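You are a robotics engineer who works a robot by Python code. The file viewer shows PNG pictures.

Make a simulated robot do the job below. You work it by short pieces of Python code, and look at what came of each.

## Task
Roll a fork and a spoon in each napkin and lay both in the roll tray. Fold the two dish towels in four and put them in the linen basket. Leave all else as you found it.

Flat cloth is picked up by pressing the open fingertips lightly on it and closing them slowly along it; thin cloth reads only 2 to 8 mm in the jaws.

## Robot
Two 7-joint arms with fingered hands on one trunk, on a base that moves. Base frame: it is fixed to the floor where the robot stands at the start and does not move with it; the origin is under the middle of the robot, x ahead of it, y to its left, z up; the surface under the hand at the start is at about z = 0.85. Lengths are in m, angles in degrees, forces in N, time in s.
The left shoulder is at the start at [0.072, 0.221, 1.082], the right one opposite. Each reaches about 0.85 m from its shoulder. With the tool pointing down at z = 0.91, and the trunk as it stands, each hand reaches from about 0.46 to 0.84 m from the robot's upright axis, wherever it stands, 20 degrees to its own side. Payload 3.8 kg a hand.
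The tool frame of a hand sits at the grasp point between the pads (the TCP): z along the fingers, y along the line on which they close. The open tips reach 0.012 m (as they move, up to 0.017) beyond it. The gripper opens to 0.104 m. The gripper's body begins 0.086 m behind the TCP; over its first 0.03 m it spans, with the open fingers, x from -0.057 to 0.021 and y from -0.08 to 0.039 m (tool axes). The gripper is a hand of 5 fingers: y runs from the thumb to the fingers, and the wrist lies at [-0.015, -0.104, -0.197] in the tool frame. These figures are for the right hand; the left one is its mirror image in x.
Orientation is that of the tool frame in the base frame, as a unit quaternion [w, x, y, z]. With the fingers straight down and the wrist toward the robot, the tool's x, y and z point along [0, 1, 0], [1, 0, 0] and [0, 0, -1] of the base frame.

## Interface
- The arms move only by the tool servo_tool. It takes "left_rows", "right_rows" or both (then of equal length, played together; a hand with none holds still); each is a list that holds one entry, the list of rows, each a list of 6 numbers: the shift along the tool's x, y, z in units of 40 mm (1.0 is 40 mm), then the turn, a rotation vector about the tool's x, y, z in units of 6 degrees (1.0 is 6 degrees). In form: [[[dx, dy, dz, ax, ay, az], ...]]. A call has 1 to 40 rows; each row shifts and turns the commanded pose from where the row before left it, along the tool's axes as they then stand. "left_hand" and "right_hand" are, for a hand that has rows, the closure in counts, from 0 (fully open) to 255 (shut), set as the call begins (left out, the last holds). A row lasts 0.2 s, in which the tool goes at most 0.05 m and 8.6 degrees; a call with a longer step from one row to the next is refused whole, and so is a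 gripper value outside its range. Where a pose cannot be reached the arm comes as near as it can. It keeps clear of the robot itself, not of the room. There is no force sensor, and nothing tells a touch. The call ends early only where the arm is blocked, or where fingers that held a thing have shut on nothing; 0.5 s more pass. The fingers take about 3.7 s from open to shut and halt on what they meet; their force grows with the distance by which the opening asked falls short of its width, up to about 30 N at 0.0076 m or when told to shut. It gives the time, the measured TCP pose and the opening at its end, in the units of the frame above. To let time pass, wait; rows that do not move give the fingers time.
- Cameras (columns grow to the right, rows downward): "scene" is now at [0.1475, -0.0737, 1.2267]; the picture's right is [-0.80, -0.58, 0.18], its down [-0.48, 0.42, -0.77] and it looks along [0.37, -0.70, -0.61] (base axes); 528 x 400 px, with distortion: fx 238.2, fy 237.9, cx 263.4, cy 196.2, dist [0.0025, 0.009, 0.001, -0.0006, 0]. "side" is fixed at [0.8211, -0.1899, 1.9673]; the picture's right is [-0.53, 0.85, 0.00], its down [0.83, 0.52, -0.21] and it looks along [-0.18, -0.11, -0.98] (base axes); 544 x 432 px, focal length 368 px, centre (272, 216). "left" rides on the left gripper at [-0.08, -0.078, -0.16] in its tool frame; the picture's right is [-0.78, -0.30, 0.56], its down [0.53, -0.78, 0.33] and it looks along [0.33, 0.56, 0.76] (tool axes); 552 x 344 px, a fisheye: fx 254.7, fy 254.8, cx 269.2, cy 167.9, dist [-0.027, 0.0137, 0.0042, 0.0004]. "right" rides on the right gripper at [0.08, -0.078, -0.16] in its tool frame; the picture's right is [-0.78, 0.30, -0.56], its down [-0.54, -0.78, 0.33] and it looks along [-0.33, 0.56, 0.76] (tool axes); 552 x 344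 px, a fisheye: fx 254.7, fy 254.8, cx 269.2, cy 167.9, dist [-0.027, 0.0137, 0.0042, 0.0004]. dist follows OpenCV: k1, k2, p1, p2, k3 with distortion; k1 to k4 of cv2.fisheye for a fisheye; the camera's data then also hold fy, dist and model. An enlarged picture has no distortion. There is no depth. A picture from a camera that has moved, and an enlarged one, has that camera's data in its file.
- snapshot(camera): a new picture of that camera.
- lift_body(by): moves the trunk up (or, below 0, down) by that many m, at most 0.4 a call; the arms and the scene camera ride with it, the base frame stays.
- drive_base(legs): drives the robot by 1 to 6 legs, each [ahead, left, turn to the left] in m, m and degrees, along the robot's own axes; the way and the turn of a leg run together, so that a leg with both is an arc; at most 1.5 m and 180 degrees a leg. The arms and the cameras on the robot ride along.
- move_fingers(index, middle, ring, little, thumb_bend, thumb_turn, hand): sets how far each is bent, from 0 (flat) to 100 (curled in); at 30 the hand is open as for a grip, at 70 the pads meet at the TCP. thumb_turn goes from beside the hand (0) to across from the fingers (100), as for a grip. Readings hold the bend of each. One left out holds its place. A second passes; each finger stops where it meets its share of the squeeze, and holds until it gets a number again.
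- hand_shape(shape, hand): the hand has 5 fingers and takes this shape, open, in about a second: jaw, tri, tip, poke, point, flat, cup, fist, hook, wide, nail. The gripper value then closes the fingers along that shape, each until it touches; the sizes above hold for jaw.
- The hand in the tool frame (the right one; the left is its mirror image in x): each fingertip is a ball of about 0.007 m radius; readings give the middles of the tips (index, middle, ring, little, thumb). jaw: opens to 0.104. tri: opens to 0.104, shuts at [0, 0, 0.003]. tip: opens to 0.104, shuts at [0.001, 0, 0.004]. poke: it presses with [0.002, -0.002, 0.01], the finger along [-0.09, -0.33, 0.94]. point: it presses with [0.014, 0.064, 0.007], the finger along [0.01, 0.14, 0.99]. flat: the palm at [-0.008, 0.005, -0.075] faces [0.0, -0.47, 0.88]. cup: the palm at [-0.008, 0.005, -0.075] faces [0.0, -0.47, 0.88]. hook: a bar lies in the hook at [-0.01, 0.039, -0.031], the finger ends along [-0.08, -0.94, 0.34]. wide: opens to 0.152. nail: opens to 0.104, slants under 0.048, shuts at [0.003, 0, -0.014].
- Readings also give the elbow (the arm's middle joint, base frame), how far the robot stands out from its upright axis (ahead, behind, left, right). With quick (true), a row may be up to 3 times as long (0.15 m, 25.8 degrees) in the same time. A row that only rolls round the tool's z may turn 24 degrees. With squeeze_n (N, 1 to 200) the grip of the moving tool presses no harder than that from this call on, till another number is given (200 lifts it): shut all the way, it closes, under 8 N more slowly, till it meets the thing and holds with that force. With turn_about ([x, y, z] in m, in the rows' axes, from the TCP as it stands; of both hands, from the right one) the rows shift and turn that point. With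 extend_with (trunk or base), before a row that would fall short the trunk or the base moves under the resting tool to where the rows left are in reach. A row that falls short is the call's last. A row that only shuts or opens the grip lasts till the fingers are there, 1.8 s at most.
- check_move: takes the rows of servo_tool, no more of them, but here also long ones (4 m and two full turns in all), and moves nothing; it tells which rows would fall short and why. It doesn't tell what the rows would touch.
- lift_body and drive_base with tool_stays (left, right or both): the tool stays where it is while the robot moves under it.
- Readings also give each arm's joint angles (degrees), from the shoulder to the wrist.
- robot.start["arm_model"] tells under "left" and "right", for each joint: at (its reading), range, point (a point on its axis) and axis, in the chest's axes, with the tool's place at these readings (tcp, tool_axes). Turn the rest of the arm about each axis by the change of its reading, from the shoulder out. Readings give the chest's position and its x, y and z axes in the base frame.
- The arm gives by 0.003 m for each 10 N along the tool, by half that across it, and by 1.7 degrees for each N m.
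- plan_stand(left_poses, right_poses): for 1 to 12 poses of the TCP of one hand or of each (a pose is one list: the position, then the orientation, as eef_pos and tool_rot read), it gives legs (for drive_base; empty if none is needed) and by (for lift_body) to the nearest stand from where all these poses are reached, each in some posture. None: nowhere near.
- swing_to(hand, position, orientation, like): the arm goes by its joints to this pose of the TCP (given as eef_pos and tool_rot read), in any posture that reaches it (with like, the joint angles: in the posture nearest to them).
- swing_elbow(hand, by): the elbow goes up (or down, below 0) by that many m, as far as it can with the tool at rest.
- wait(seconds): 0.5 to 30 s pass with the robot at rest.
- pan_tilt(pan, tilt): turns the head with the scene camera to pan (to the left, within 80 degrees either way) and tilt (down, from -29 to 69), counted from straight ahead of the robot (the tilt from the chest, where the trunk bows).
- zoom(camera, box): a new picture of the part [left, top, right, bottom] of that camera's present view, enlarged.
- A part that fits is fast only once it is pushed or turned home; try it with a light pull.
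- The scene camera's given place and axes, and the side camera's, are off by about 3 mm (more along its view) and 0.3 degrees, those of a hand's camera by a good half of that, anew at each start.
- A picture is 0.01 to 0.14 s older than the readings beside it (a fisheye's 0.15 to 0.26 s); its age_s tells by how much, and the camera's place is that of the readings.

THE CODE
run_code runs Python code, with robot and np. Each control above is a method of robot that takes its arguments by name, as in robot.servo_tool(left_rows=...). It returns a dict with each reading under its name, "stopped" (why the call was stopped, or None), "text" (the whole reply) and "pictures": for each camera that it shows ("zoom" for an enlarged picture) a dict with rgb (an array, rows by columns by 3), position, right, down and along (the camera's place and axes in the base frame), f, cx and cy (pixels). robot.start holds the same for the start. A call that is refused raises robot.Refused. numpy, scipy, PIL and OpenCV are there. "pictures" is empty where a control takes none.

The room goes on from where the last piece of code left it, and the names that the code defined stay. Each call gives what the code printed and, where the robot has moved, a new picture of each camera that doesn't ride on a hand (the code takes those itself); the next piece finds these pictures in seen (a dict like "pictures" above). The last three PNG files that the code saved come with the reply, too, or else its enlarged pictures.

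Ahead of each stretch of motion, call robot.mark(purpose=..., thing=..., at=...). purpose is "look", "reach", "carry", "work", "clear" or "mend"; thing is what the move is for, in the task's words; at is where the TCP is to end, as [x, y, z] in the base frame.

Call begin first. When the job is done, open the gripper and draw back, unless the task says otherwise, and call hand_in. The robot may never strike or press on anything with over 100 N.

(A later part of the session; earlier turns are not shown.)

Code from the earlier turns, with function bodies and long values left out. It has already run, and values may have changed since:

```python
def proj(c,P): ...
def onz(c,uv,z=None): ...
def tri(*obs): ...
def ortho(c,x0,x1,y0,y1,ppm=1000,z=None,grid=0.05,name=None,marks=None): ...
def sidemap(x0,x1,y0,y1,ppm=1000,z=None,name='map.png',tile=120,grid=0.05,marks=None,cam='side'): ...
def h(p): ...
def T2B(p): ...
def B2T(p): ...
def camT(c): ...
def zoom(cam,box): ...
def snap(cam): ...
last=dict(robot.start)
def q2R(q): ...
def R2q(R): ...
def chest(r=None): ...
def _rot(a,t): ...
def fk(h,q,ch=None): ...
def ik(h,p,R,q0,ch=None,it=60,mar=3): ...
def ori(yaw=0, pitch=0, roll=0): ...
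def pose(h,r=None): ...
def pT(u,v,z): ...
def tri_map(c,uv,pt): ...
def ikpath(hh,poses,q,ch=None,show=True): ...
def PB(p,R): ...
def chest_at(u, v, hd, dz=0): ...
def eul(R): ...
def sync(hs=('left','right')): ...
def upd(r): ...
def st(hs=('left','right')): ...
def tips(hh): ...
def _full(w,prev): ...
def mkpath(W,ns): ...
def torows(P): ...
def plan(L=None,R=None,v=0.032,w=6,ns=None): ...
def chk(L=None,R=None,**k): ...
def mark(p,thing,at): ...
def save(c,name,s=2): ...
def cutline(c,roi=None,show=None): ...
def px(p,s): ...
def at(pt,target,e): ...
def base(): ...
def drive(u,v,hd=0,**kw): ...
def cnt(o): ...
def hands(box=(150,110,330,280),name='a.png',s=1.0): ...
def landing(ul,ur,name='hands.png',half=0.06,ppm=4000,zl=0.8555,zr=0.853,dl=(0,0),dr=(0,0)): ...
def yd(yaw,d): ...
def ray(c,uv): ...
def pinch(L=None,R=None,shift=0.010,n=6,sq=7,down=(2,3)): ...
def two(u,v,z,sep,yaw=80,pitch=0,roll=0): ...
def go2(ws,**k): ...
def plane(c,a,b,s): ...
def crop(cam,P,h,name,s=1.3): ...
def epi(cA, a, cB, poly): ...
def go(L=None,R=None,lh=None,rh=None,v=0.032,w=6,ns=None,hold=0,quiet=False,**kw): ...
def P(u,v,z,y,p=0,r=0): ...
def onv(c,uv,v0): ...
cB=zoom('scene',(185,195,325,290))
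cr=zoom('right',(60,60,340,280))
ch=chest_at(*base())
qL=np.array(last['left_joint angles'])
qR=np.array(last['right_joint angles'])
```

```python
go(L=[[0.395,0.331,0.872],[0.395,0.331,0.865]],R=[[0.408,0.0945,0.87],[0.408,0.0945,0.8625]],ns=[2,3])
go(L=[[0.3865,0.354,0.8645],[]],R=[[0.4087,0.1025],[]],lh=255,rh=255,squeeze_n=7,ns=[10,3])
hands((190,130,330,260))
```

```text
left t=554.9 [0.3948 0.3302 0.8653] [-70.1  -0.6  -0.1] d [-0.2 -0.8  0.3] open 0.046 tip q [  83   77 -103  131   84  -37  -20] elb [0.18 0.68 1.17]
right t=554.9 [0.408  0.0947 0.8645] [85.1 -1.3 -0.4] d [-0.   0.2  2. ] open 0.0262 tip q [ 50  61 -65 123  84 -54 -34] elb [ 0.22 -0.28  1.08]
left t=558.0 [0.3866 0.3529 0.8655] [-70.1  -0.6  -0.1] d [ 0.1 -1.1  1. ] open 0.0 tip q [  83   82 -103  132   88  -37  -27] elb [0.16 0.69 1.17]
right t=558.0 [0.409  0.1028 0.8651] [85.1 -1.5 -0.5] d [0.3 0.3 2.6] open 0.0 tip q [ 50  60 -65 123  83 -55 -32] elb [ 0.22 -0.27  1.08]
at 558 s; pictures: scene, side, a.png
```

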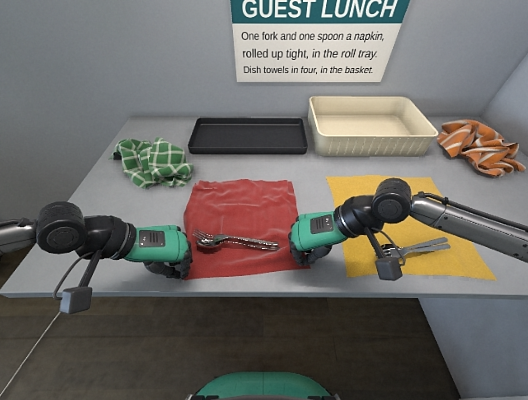

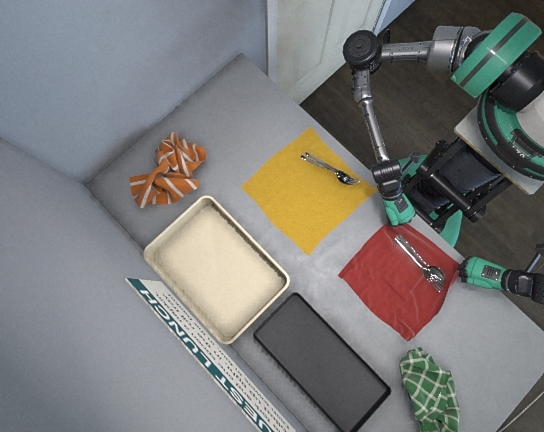

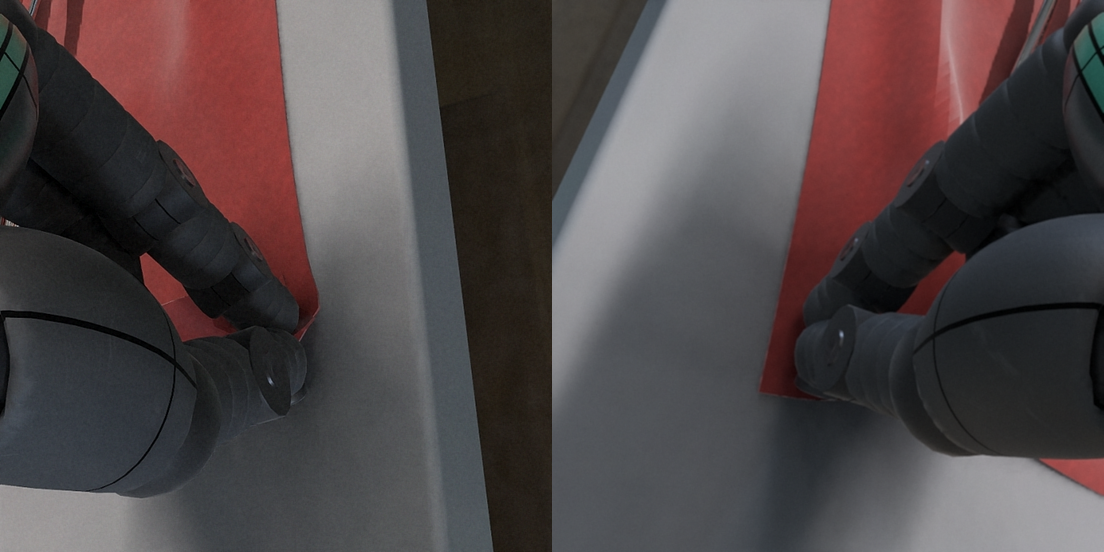

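```python
sidemap(0.33,0.73,0.02,0.45,2000,0.858,'m.png',tile=80,grid=0.02)
cl=zoom('left',(225,170,335,255));save(cl,'a.png',1.5)
cB=zoom('scene',(150,215,230,295));save(cB,'b.png',1.5)
```

```text
at 565 s; pictures: m.png, a.png, b.png
```

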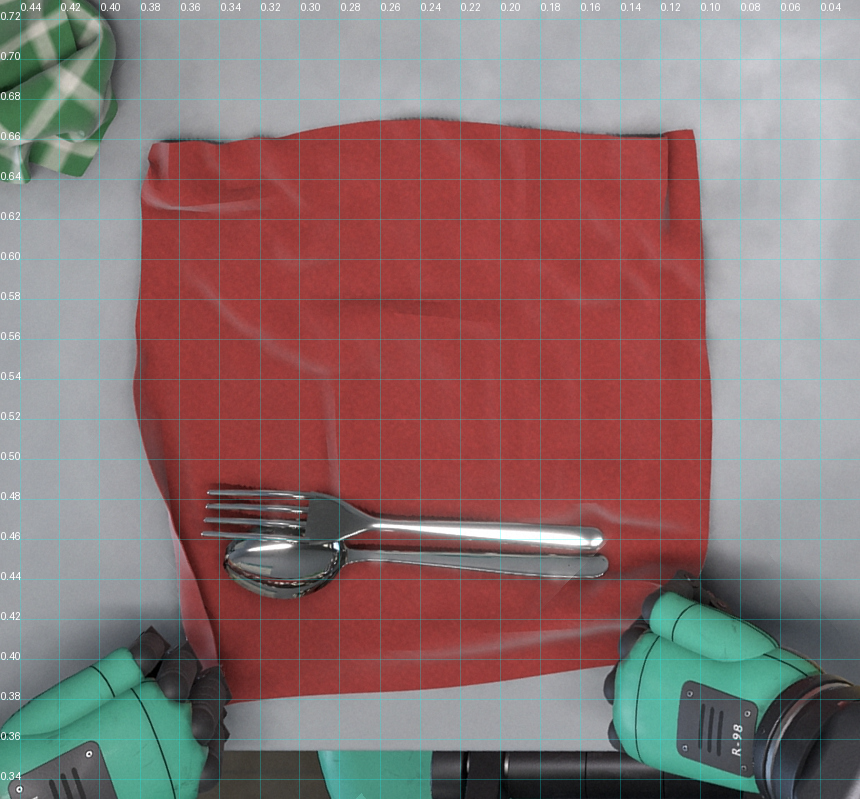

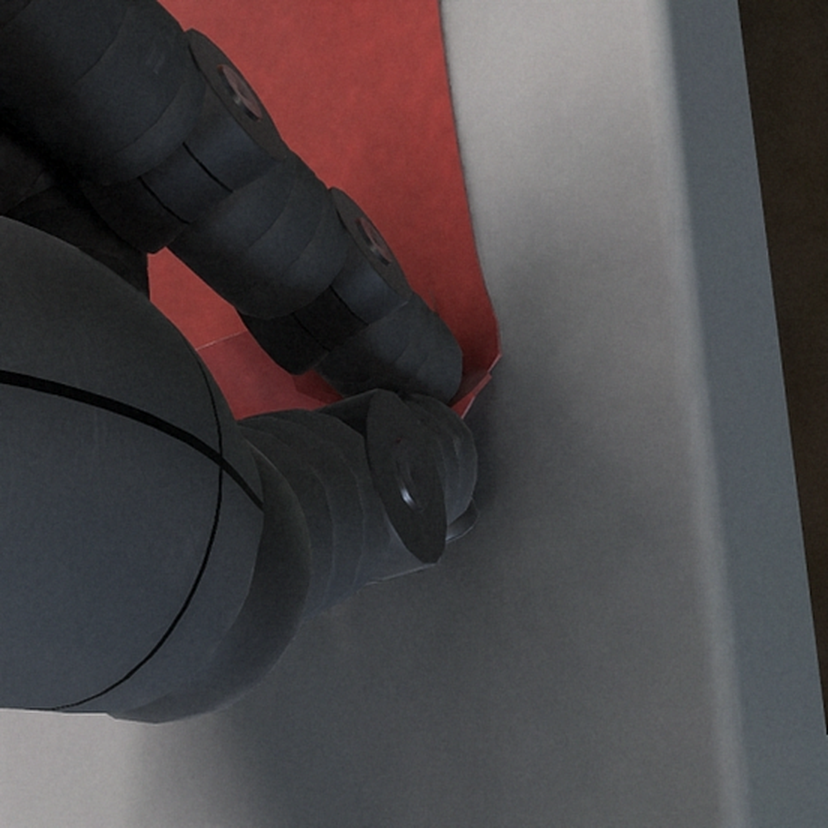

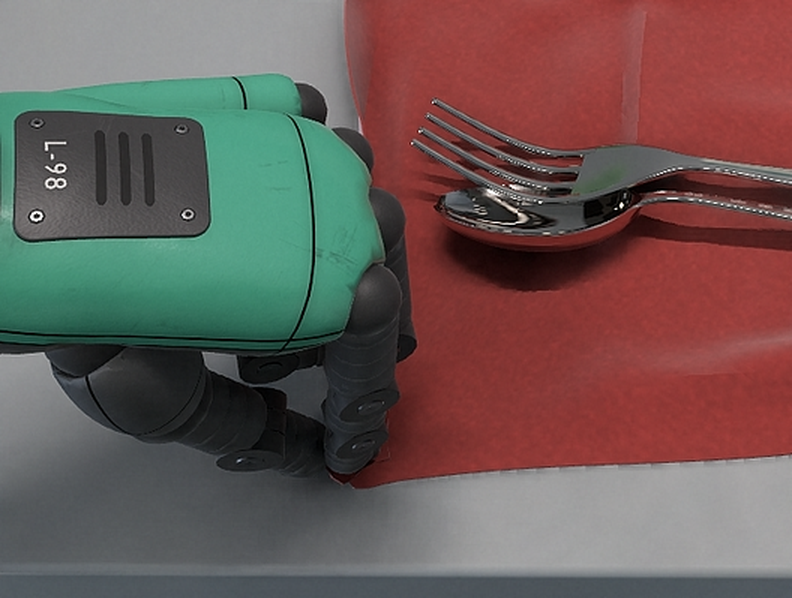

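```python
mark('mend','near right corner of the red napkin',[0.41,0.119,0.8625])
go(R=[[0.409,0.104,0.872]],ns=[2],quiet=True)
go(R=[[0.411,0.119,0.873]],rh=cnt(0.028),ns=[5],hold=1)
landing(None,1)
```

```text
right t=567.3 [0.4107 0.1195 0.873 ] [85.1 -1.6 -0.3] d [-0.3  0.5  0. ] open 0.0275 tip q [ 52  56 -65 123  81 -56 -29] elb [ 0.23 -0.27  1.07]
at 567 s; pictures: scene, side, hands.png
```

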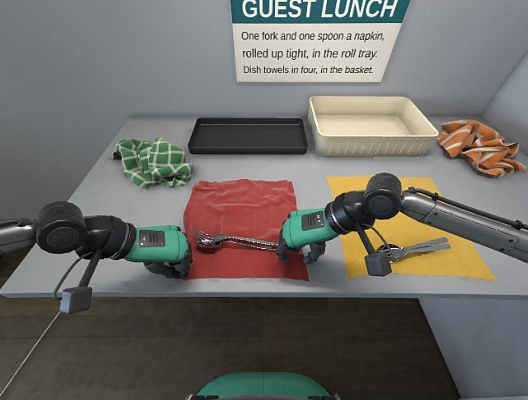

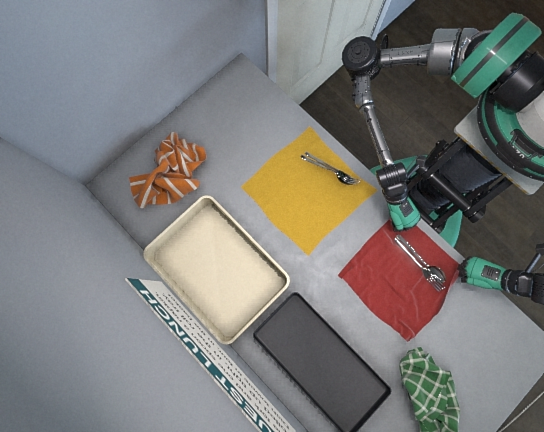

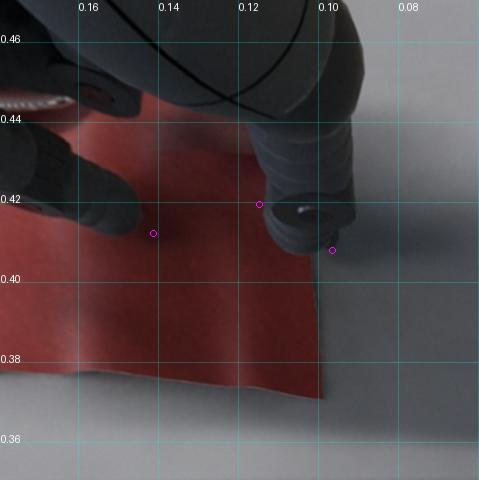

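```python
go(R=[[0.388,0.126,0.871],[0.387,0.126,0.8625]],ns=[3,3])
go(R=[[0.388,0.135],[]],rh=255,squeeze_n=7,ns=[6,2])
hands((190,130,330,260))
```

```text
right t=568.8 [0.3868 0.1262 0.8651] [85.1 -1.3 -0.4] d [-0.2  0.2  2.6] open 0.0277 tip q [ 49  57 -66 127  77 -55 -26] elb [ 0.23 -0.27  1.07]
right t=570.9 [0.3874 0.1353 0.8645] [85.  -1.4 -0.3] d [-0.6  0.3  2. ] open 0.0 tip q [ 50  56 -67 126  75 -55 -24] elb [ 0.23 -0.26  1.07]
at 571 s; pictures: scene, side, a.png
```

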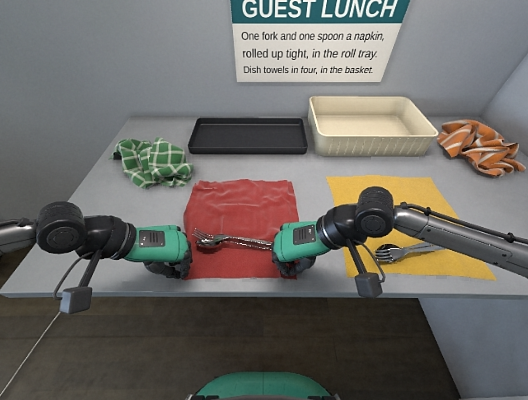

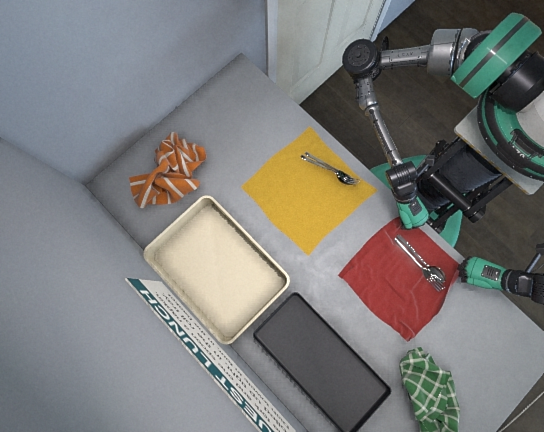

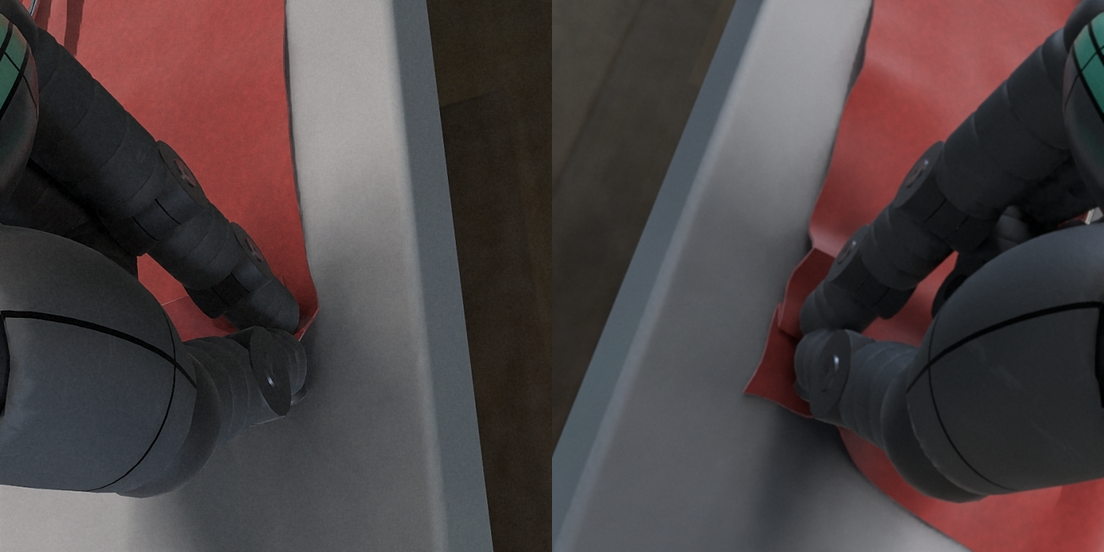

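```python
mark('work','red napkin: near edge over the cutlery',[0.49,0.13,0.87])
go(L=[[0.389,0.354,0.876,-71],[0.402,0.355,0.896,-75]],R=[[0.39,0.134,0.874],[0.402,0.132,0.894]],lh=255,rh=255,squeeze_n=15,ns=[3,3])
hands((150,110,330,280))
cB=zoom('scene',(160,195,320,300));save(cB,'b.png',1.8)
```

```text
left t=572.6 [0.403  0.3543 0.8964] [-75.   -0.5  -0. ] d [ 1.  -0.7  0.4] open 0.0 tip q [ 86  81 -99 130  98 -44 -35] elb [0.17 0.69 1.17]
right t=572.6 [0.4018 0.1332 0.8939] [85.1 -1.4 -0.3] d [-0.2  1.2 -0.1] open 0.0 tip q [ 53  55 -64 126  80 -59 -24] elb [ 0.24 -0.26  1.07]
at 573 s; pictures: scene, side, a.png, b.png
```

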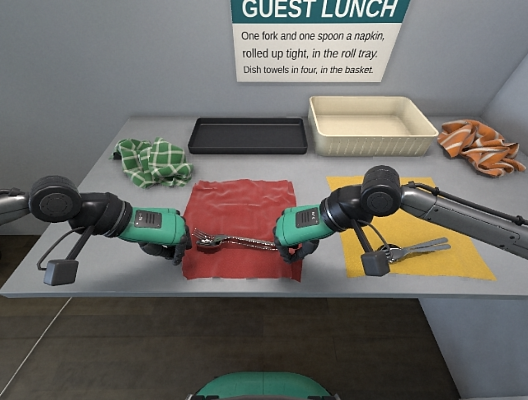

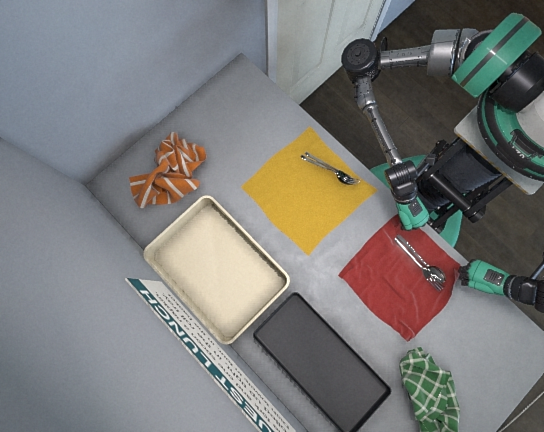

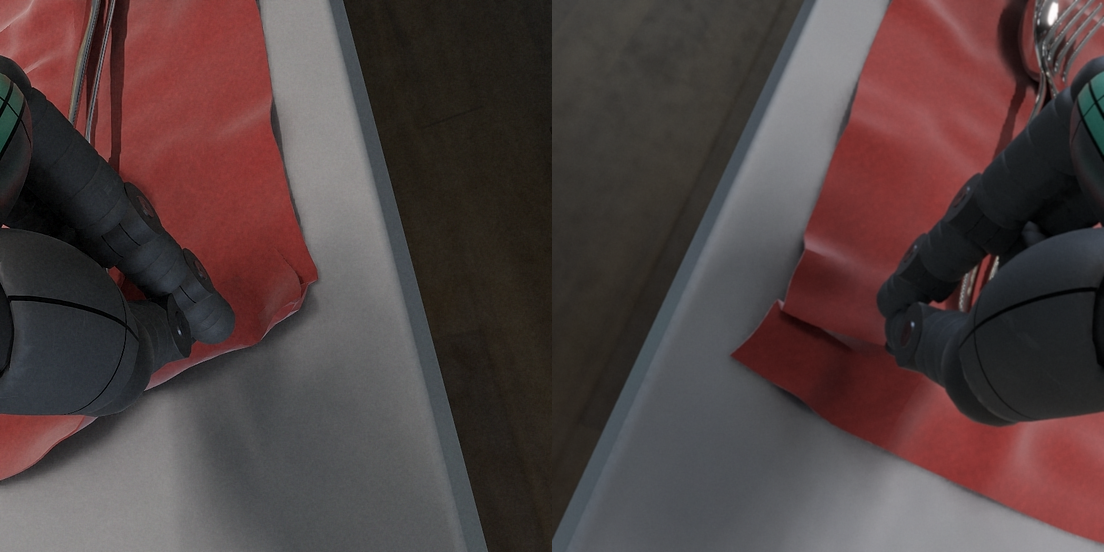

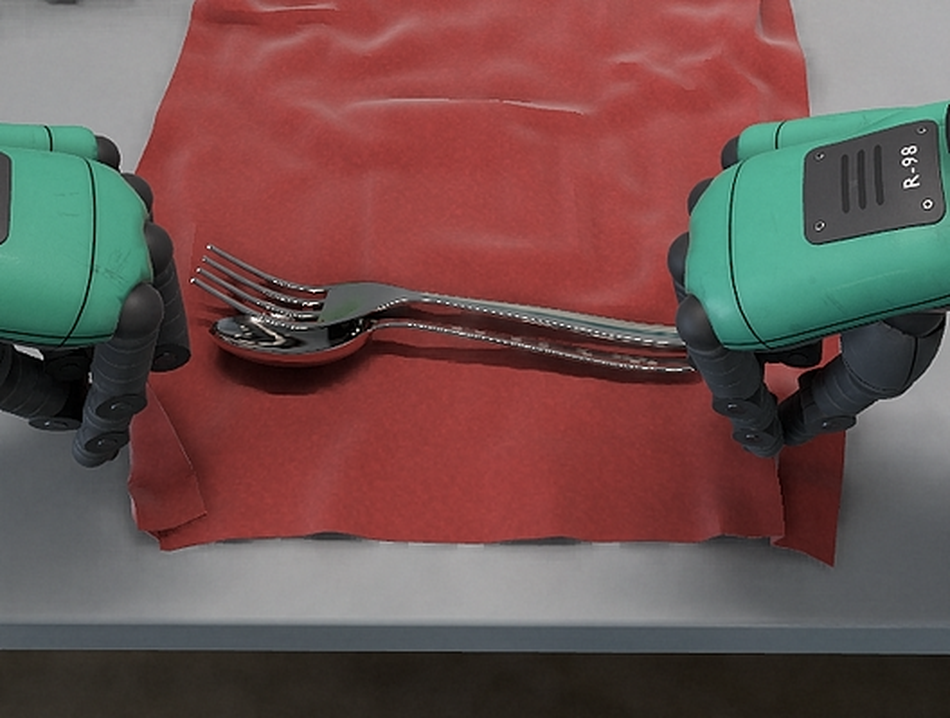

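```python
sidemap(0.34,0.52,0.06,0.42,2600,0.858,'m.png',tile=70,grid=0.02)
mark('mend','near edge of the red napkin',[0.40,0.115,0.8625])
upd(robot.hand_shape(shape='tri',hand='right'));upd(robot.hand_shape(shape='tri',hand='left'))
drive(-0.055,0.235,0)
ch=chest_at(*base());qL=np.array(last['left_joint angles']);qR=np.array(last['right_joint angles'])
ikpath('left',[P(0.40,0.325,0.88,-10,-2),P(0.40,0.325,0.865,-10,-2),P(0.48,0.33,0.895,-10,25),P(0.65,0.365,0.865,-10),P(0.5,0.365,0.97,-10),P(0.33,0.365,0.87,-10,-10)],qL,ch)
print()
ikpath('right',[P(0.40,0.115,0.88,10,-2),P(0.40,0.115,0.865,10,-2),P(0.48,0.115,0.875,10,25),P(0.65,0.12,0.865,10),P(0.5,0.12,0.97,10),P(0.33,0.12,0.87,10,-10)],qR,ch);
```

```text
base [-0.058  0.233 -0.1  ]
left t=576.7 [0.2914 0.4027 0.8956] [-75.   -0.5  -0.1] d [0. 0. 0.] open 0.1021 tri q [ 86  80 -99 130  98 -44 -35] elb [0.05 0.74 1.17]
right t=576.7 [0.2897 0.1812 0.8932] [85.  -1.6 -0.3] d [0. 0. 0.] open 0.0976 tri q [ 53  55 -64 126  80 -59 -24] elb [ 0.13 -0.21  1.07]
[0.4   0.325 0.88 ] err 0.0000 worst 0.0002 [ 79.  51. -94. 123.  34. -67.  75.] elbow [0.18 0.66 1.13]
[0.4   0.325 0.865] err 0.0000 worst 0.0000 [ 77.  50. -95. 122.  32. -66.  76.] elbow [0.18 0.66 1.12]
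[0.48  0.33  0.895] err 0.0000 worst 0.0000 [ 86.  31. -89.  82.  75. -76.  42.] elbow [0.24 0.58 1.15]
[0.65  0.365 0.865] err 0.0001 worst 0.0001 [ 82.  21. -88.  50.  65. -45.  28.] elbow [0.26 0.53 1.13]
[0.5   0.365 0.97 ] err 0.0000 worst 0.0000 [ 90.  49. -88. 105.  57. -65.  53.] elbow [0.19 0.65 1.17]
[0.33  0.365 0.87 ] err 0.0000 worst 0.0000 [  71.   66. -100.  141.   11.  -66.   84.] elbow [0.11 0.71 1.13]

[0.4   0.115 0.88 ] err 0.0000 worst 0.0001 [ 46.  51. -59. 125.  28. -74.  56.] elbow [ 0.12 -0.2   1.05]
[0.4   0.115 0.865] err 0.0000 worst 0.0000 [ 44.  51. -60. 124.  26. -72.  56.] elbow [ 0.12 -0.2   1.04]
[0.48  0.115 0.875] err 0.0000 worst 0.0000 [ 64.  29. -59.  82.  54. -89.  33.] elbow [ 0.22 -0.11  1.06]
[0.65  0.12  0.865] err 0.0001 worst 0.0001 [ 69.  15. -59.  49.  43. -55.  21.] elbow [ 0.25 -0.04  1.08]
[0.5  0.12 0.97] err 0.0000 worst 0.0001 [ 63.  39. -55. 105.  43. -81.  43.] elbow [ 0.19 -0.15  1.08]
[0.33 0.12 0.87] err 0.0000 worst 0.0000 [ 36.  59. -65. 140.   8. -72.  69.] elbow [ 0.08 -0.23  1.05]
at 577 s; pictures: scene, side, m.png
```

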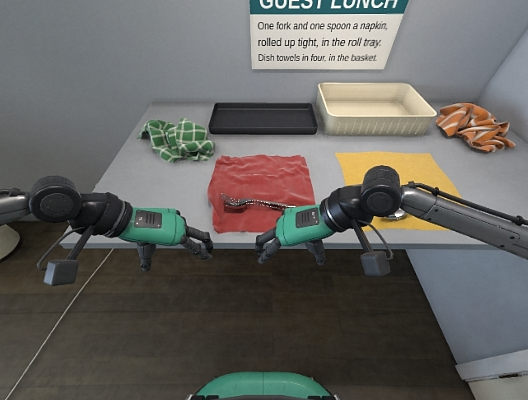

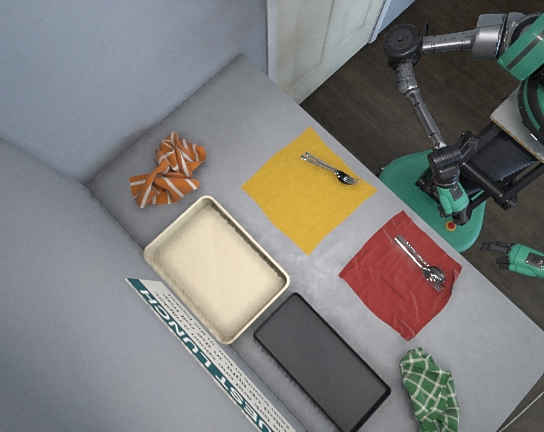

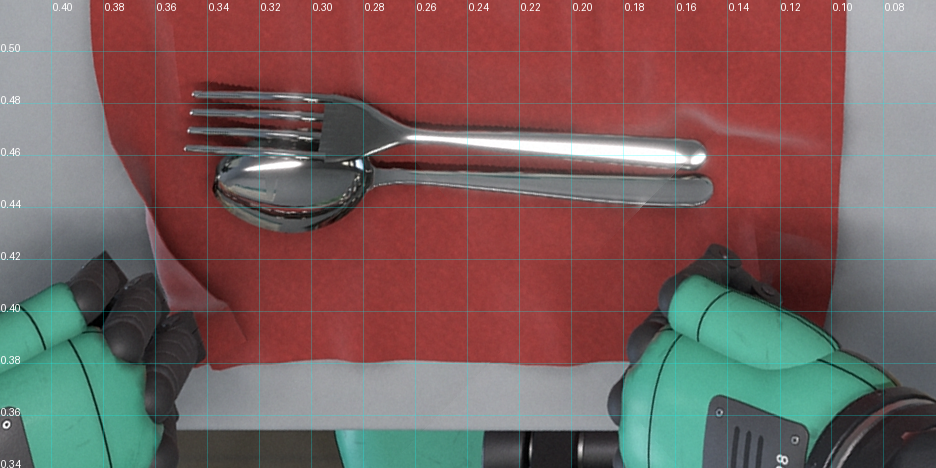

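```python
sidemap(0.34,0.52,0.06,0.42,2600,0.858,'m.png',tile=70,grid=0.02)
cB=zoom('scene',(195,190,255,245));save(cB,'b.png',1.5)
```

```text
at 581 s; pictures: m.png, b.png
```

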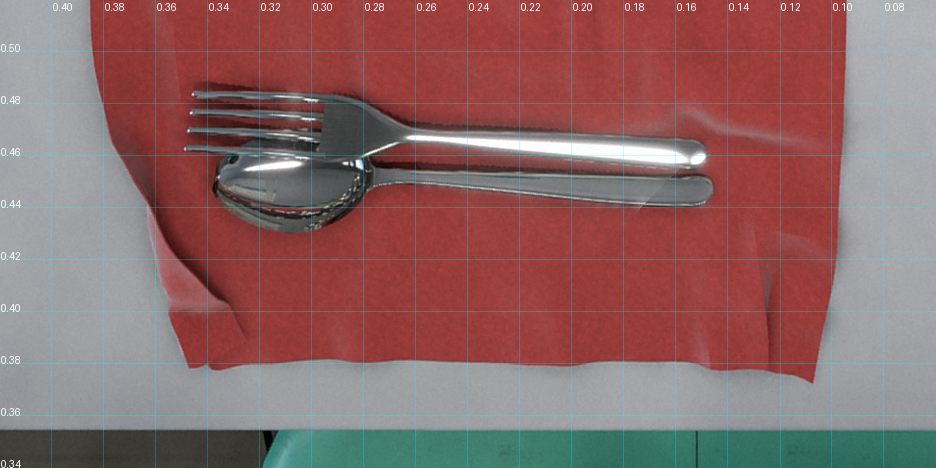

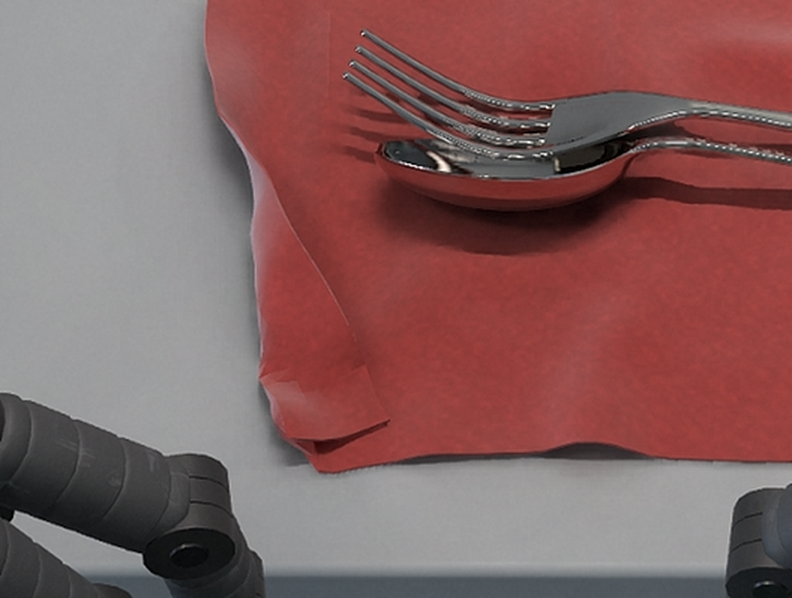

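```python
mark('reach','near edge of the red napkin',[0.401,0.127,0.8625])
go(L=[[0.345,0.38,0.903,-42,-1],[0.403,0.335,0.886,-10,-2]],R=[[0.34,0.135,0.903,45,-1],[0.401,0.127,0.882,10,-2]],lh=cnt(0.026),rh=cnt(0.028),ns=[6,7],hold=1)
print(tips('left')[[0,1,4]].round(4),tips('right')[[0,1,4]].round(4))
landing(1,1,zl=0.857,zr=0.853)
```

```text
left t=584.7 [0.4025 0.3347 0.8869] [-10.   -2.1  -0.1] d [-0.5 -0.3  0.9] open 0.0254 tri q [ 80  53 -94 124  35 -66  73] elb [0.17 0.67 1.14]
right t=584.7 [0.4008 0.1269 0.8824] [10.  -1.8 -0.3] d [-0.2 -0.1  0.4] open 0.0269 tri q [ 47  49 -60 124  28 -76  56] elb [ 0.13 -0.19  1.04]
[[0.4212 0.3216 0.8834]
 [0.4234 0.3397 0.884 ]
 [0.3831 0.3379 0.8833]] [[0.4199 0.1386 0.8782]
 [0.4231 0.122  0.8793]
 [0.3782 0.1232 0.8783]]
at 585 s; pictures: scene, side, hands.png
```

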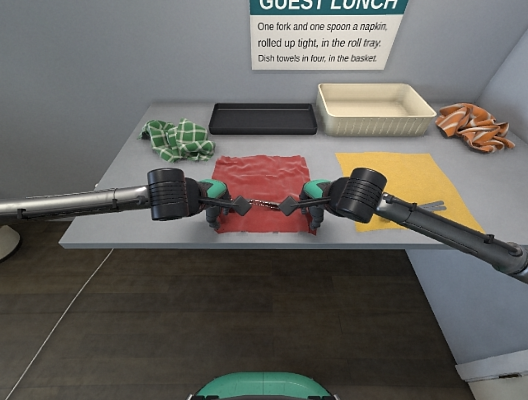

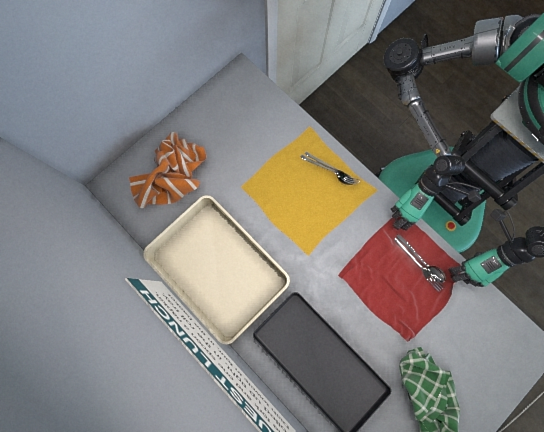

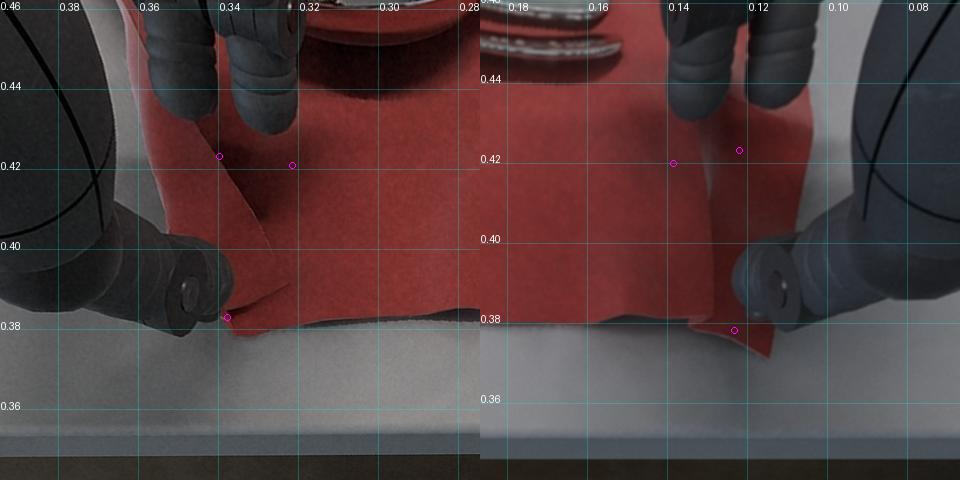

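```python
pinch(L=[0.405,0.333,0.865,-10,-2,0],R=[0.404,0.128,0.8625,10,-2,0],shift=0.008)
mark('work','red napkin: near edge over the cutlery',[0.48,0.13,0.88])
go(L=[[0.414,0.332,0.875,-10,0],[0.422,0.333,0.893,-10,5]],R=[[0.413,0.128,0.873,10,0],[0.421,0.127,0.888,10,5]],lh=255,rh=255,squeeze_n=15,ns=[3,3])
hands((130,90,330,280))
cB=zoom('scene',(195,170,335,260));save(cB,'b.png',1.8)
```

```text
left t=586.2 [0.4036 0.3328 0.8669] [-10.1  -2.1  -0.1] d [-1.4 -0.2  1.9] open 0.0254 tri q [ 77  52 -95 122  32 -65  74] elb [0.17 0.67 1.13]
right t=586.2 [0.404  0.1285 0.8655] [10.1 -1.8 -0.3] d [0.  0.5 3. ] open 0.0269 tri q [ 46  48 -61 122  26 -74  56] elb [ 0.13 -0.19  1.04]
left t=588.3 [0.4117 0.3311 0.8669] [-10.1  -2.1  -0.1] d [-1.2 -0.5  1.9] open 0.0 tri q [ 78  51 -95 120  33 -64  74] elb [0.18 0.66 1.13]
right t=588.3 [0.4113 0.1302 0.8652] [10.1 -1.9 -0.4] d [-0.5  0.8  2.7] open 0.0 tri q [ 46  47 -61 120  26 -74  56] elb [ 0.13 -0.18  1.04]
left t=590.1 [0.4211 0.3326 0.8941] [-10.1   4.9   0.1] d [-0.9 -0.4  1.1] open 0.0 tri q [ 84  49 -93 116  48 -68  66] elb [0.19 0.65 1.15]
right t=590.1 [0.4208 0.1277 0.8885] [10.2  5.   0. ] d [-0.2  0.7  0.5] open 0.0 tri q [ 52  44 -58 116  37 -80  50] elb [ 0.16 -0.17  1.04]
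at 591 s; pictures: scene, side, a.png, b.png
```

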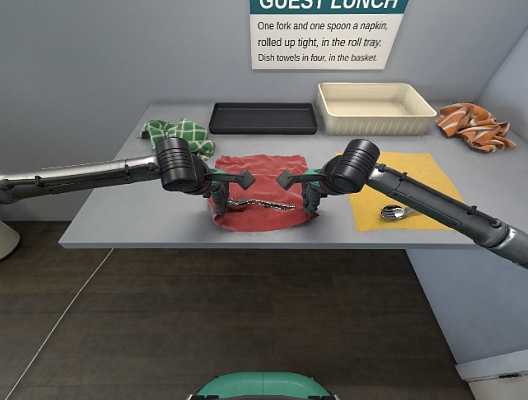

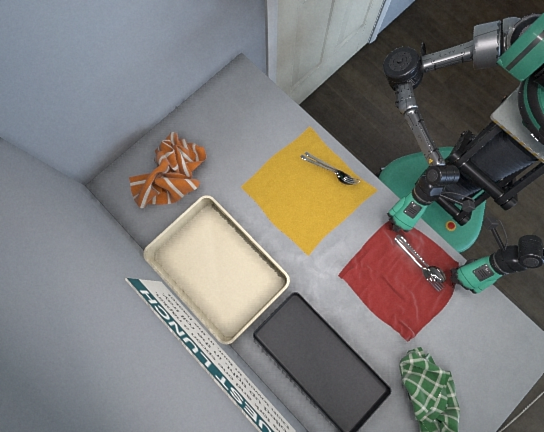

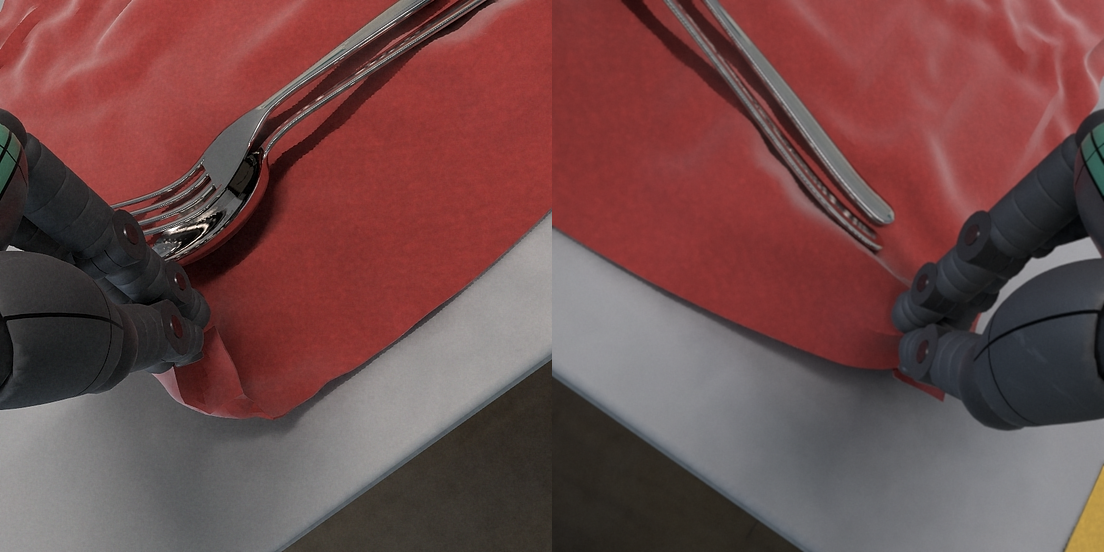

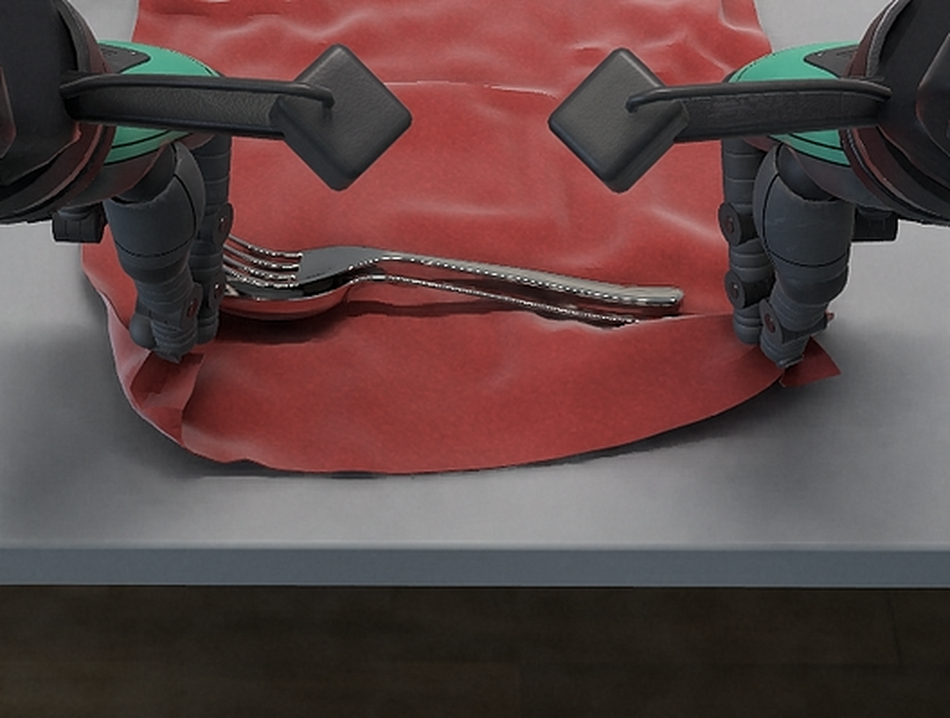

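```python
go(L=[[0.423,0.355,0.90,-10,7],[0.428,0.377,0.903,-10,8]],R=[[0.424,0.125,0.895,10,7],[0.428,0.122,0.90,10,8]],ns=[3,3])
hands((130,90,330,280))
cB=zoom('scene',(190,165,335,260));save(cB,'b.png',1.8)
```

```text
left t=593.6 [0.4276 0.3762 0.9033] [-10.1   7.7  -0.2] d [-0.4 -0.8  0.3] open 0.0 tri q [ 84  55 -91 115  56 -66  57] elb [0.17 0.67 1.15]
right t=593.6 [0.4276 0.1215 0.9004] [10.2  7.9  0. ] d [-0.4 -0.5  0.4] open 0.0 tri q [ 54  43 -57 113  42 -83  47] elb [ 0.16 -0.17  1.05]
at 594 s; pictures: scene, side, a.png, b.png
```

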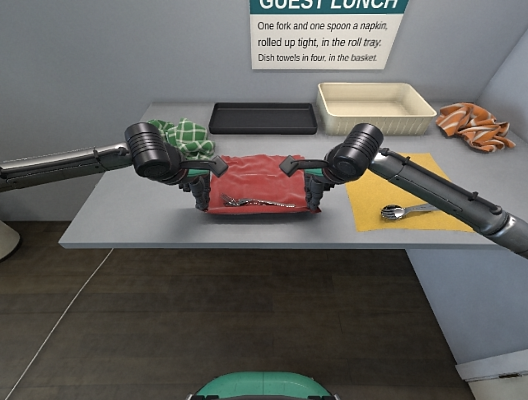

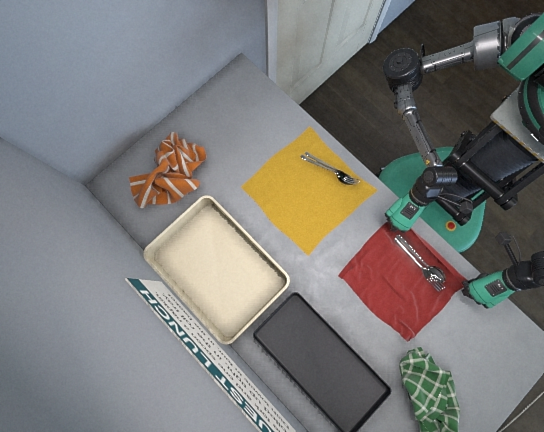

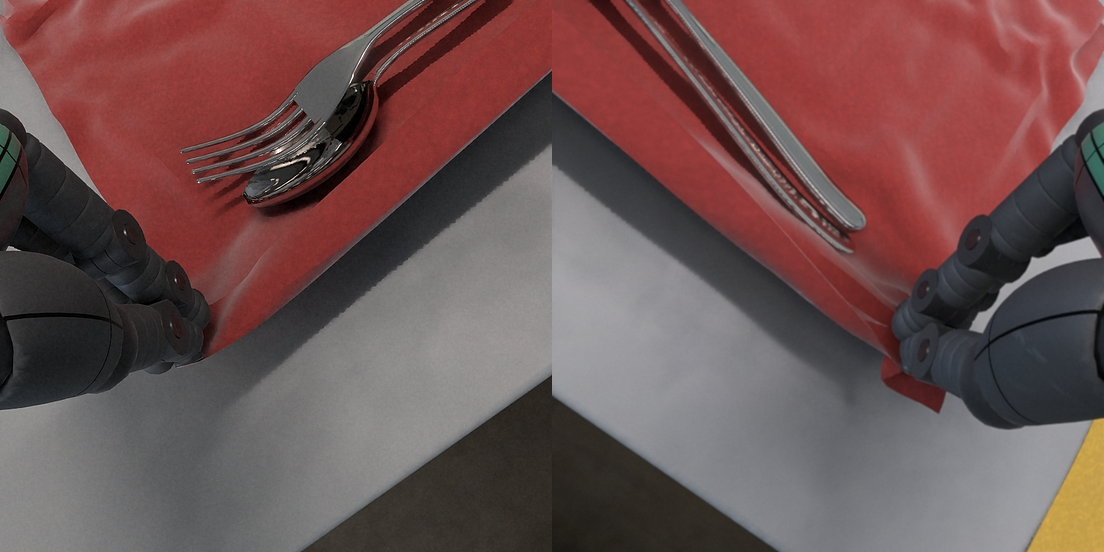

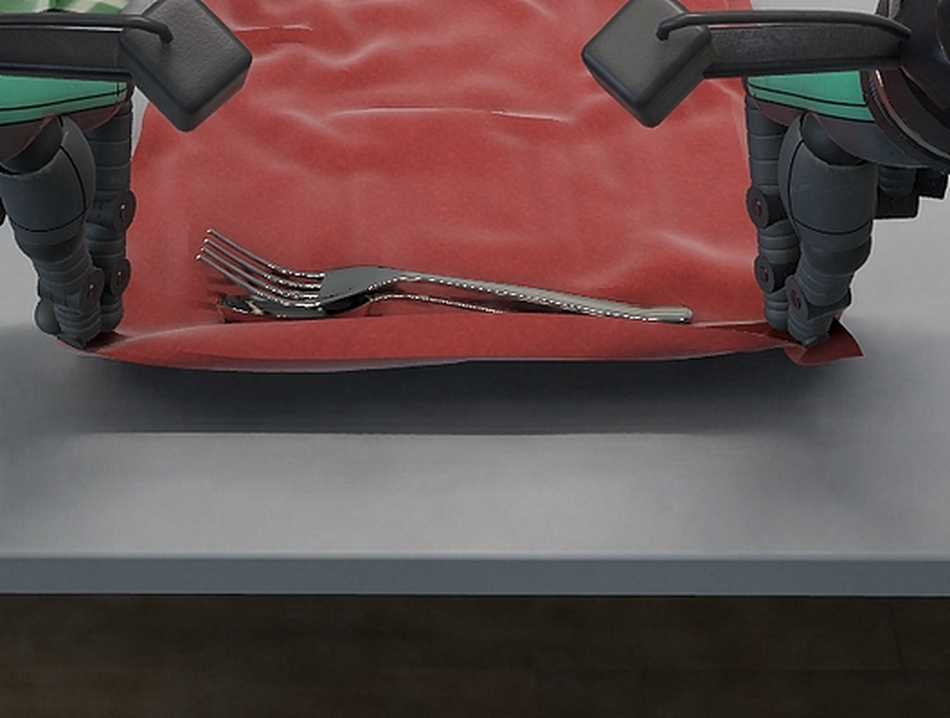

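```python
go(L=[[0.448,0.377,0.911,-10,18],[0.478,0.377,0.906,-10,29],[0.498,0.376,0.892,-10,35]],R=[[0.447,0.123,0.907,10,18],[0.476,0.124,0.90,10,29],[0.496,0.125,0.884,10,35]],ns=[3,3,3])
hands((110,80,330,280))
cB=zoom('scene',(190,160,335,255));save(cB,'b.png',1.8)
sidemap(0.38,0.58,0.06,0.42,2400,0.87,'m.png',tile=70,grid=0.02)
```

```text
left t=596.0 [0.4966 0.3755 0.8926] [-10.   35.1  -0.2] d [-1.4 -0.5  0.6] open 0.0 tri q [ 87  27 -89  64  84 -82  28] elb [0.25 0.56 1.15]
right t=596.0 [0.4955 0.1258 0.8847] [10.  34.8 -0.3] d [-0.5  0.8  0.7] open 0.0 tri q [ 70  18 -60  62  57 -95  26] elb [ 0.24 -0.05  1.08]
at 596 s; pictures: scene, side, a.png, b.png, m.png
```

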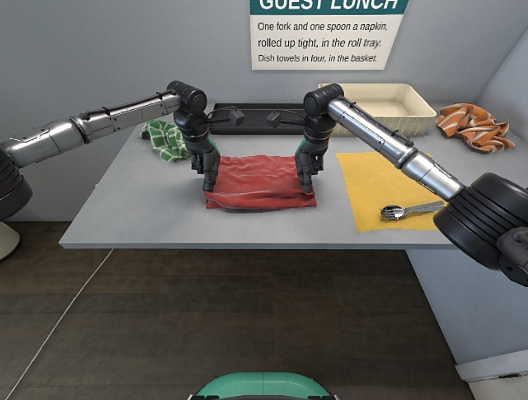

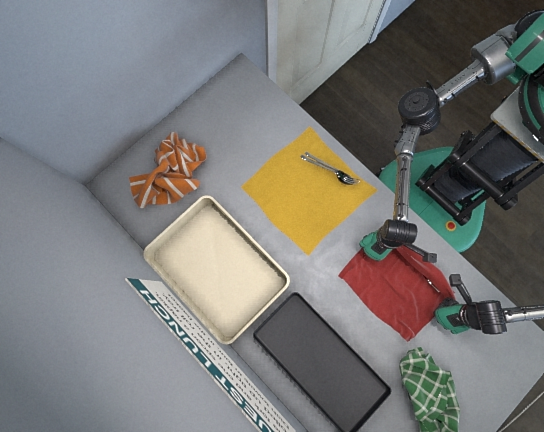

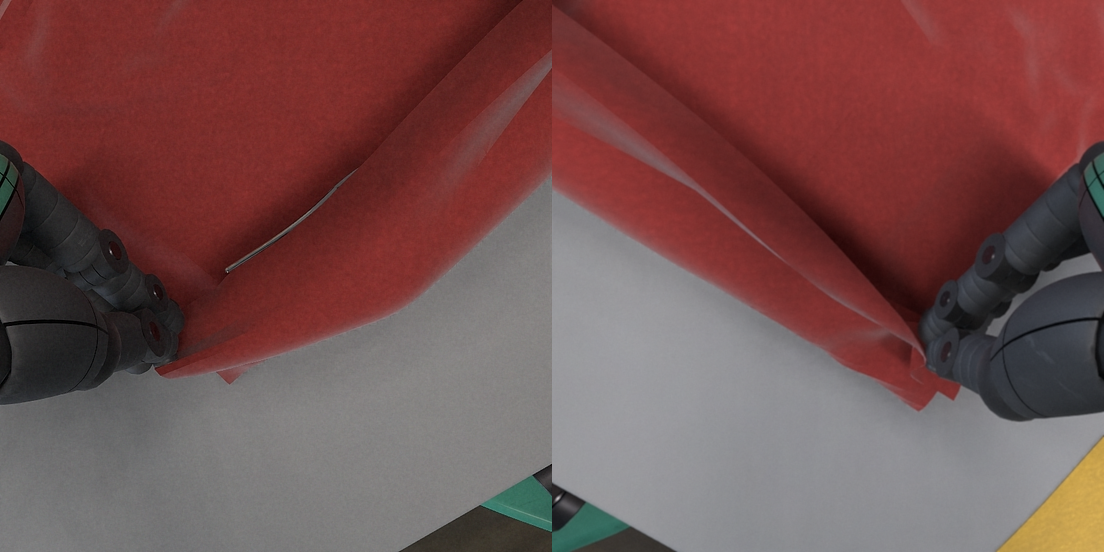

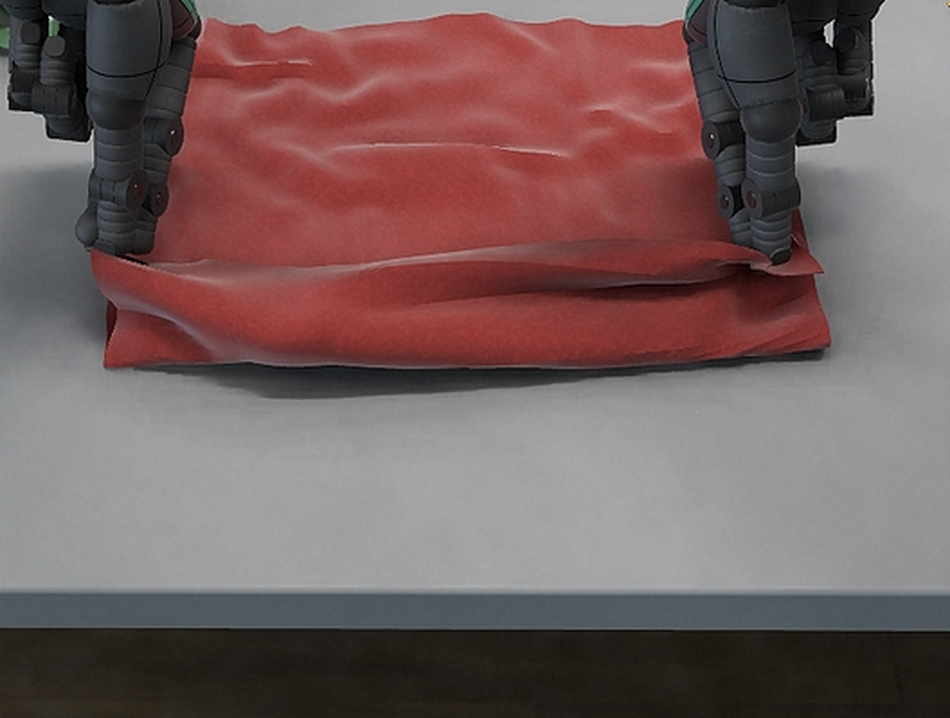

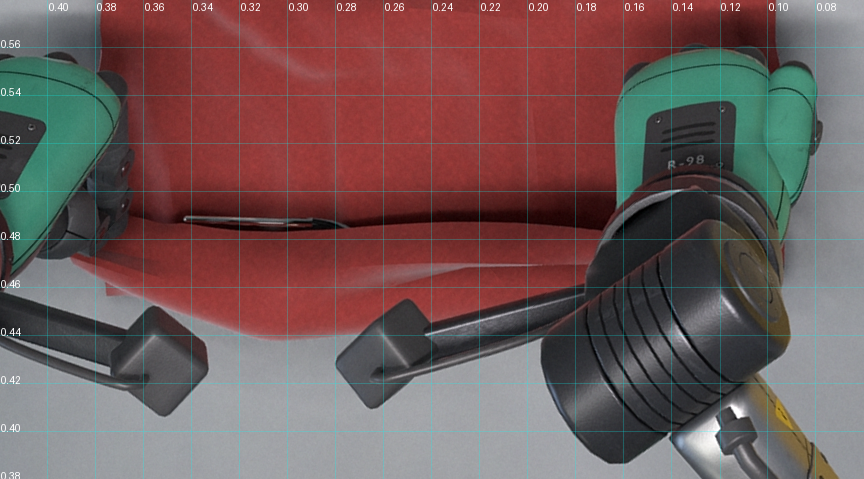

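```python
go(L=[[0.513,0.374,0.876,-10,33]],R=[[0.508,0.126,0.873,10,33]],ns=[4])
mark('clear','red napkin flap',[0.56,0.12,0.91])
go(L=[[0.513,0.374,0.878,-10,30],[0.527,0.378,0.895,-10,22],[0.58,0.372,0.91,-10,10]],R=[[0.508,0.126,0.875,10,30],[0.522,0.122,0.892,10,22],[0.58,0.12,0.907,10,10]],lh=cnt(0.028),rh=cnt(0.028),ns=[5,3,3])
cB=zoom('scene',(190,145,335,240));save(cB,'b.png',1.8)
sidemap(0.40,0.70,0.06,0.42,2400,0.865,'m.png',tile=70,grid=0.02)
```

```text
left t=597.3 [0.512  0.3738 0.8769] [-9.9 33.1 -0. ] d [-1.  -0.2  0.9] open 0.0 tri q [ 86  25 -89  60  82 -79  26] elb [0.25 0.55 1.14]
right t=597.3 [0.5072 0.1259 0.8732] [10.1 32.9 -0.1] d [-0.8 -0.1  0.2] open 0.0 tri q [ 70  17 -60  60  56 -91  24] elb [ 0.24 -0.05  1.08]
left t=600.1 [0.5792 0.3722 0.9106] [-10.   10.1   0.1] d [-0.8  0.2  0.6] open 0.0273 tri q [ 88  31 -89  70  70 -62  33] elb [0.24 0.58 1.16]
right t=600.1 [0.5795 0.1204 0.908 ] [10.1 10.1 -0.1] d [-0.5  0.4  1. ] open 0.0281 tri q [ 70  23 -59  69  48 -75  27] elb [ 0.24 -0.08  1.08]
at 600 s; pictures: scene, side, b.png, m.png
```

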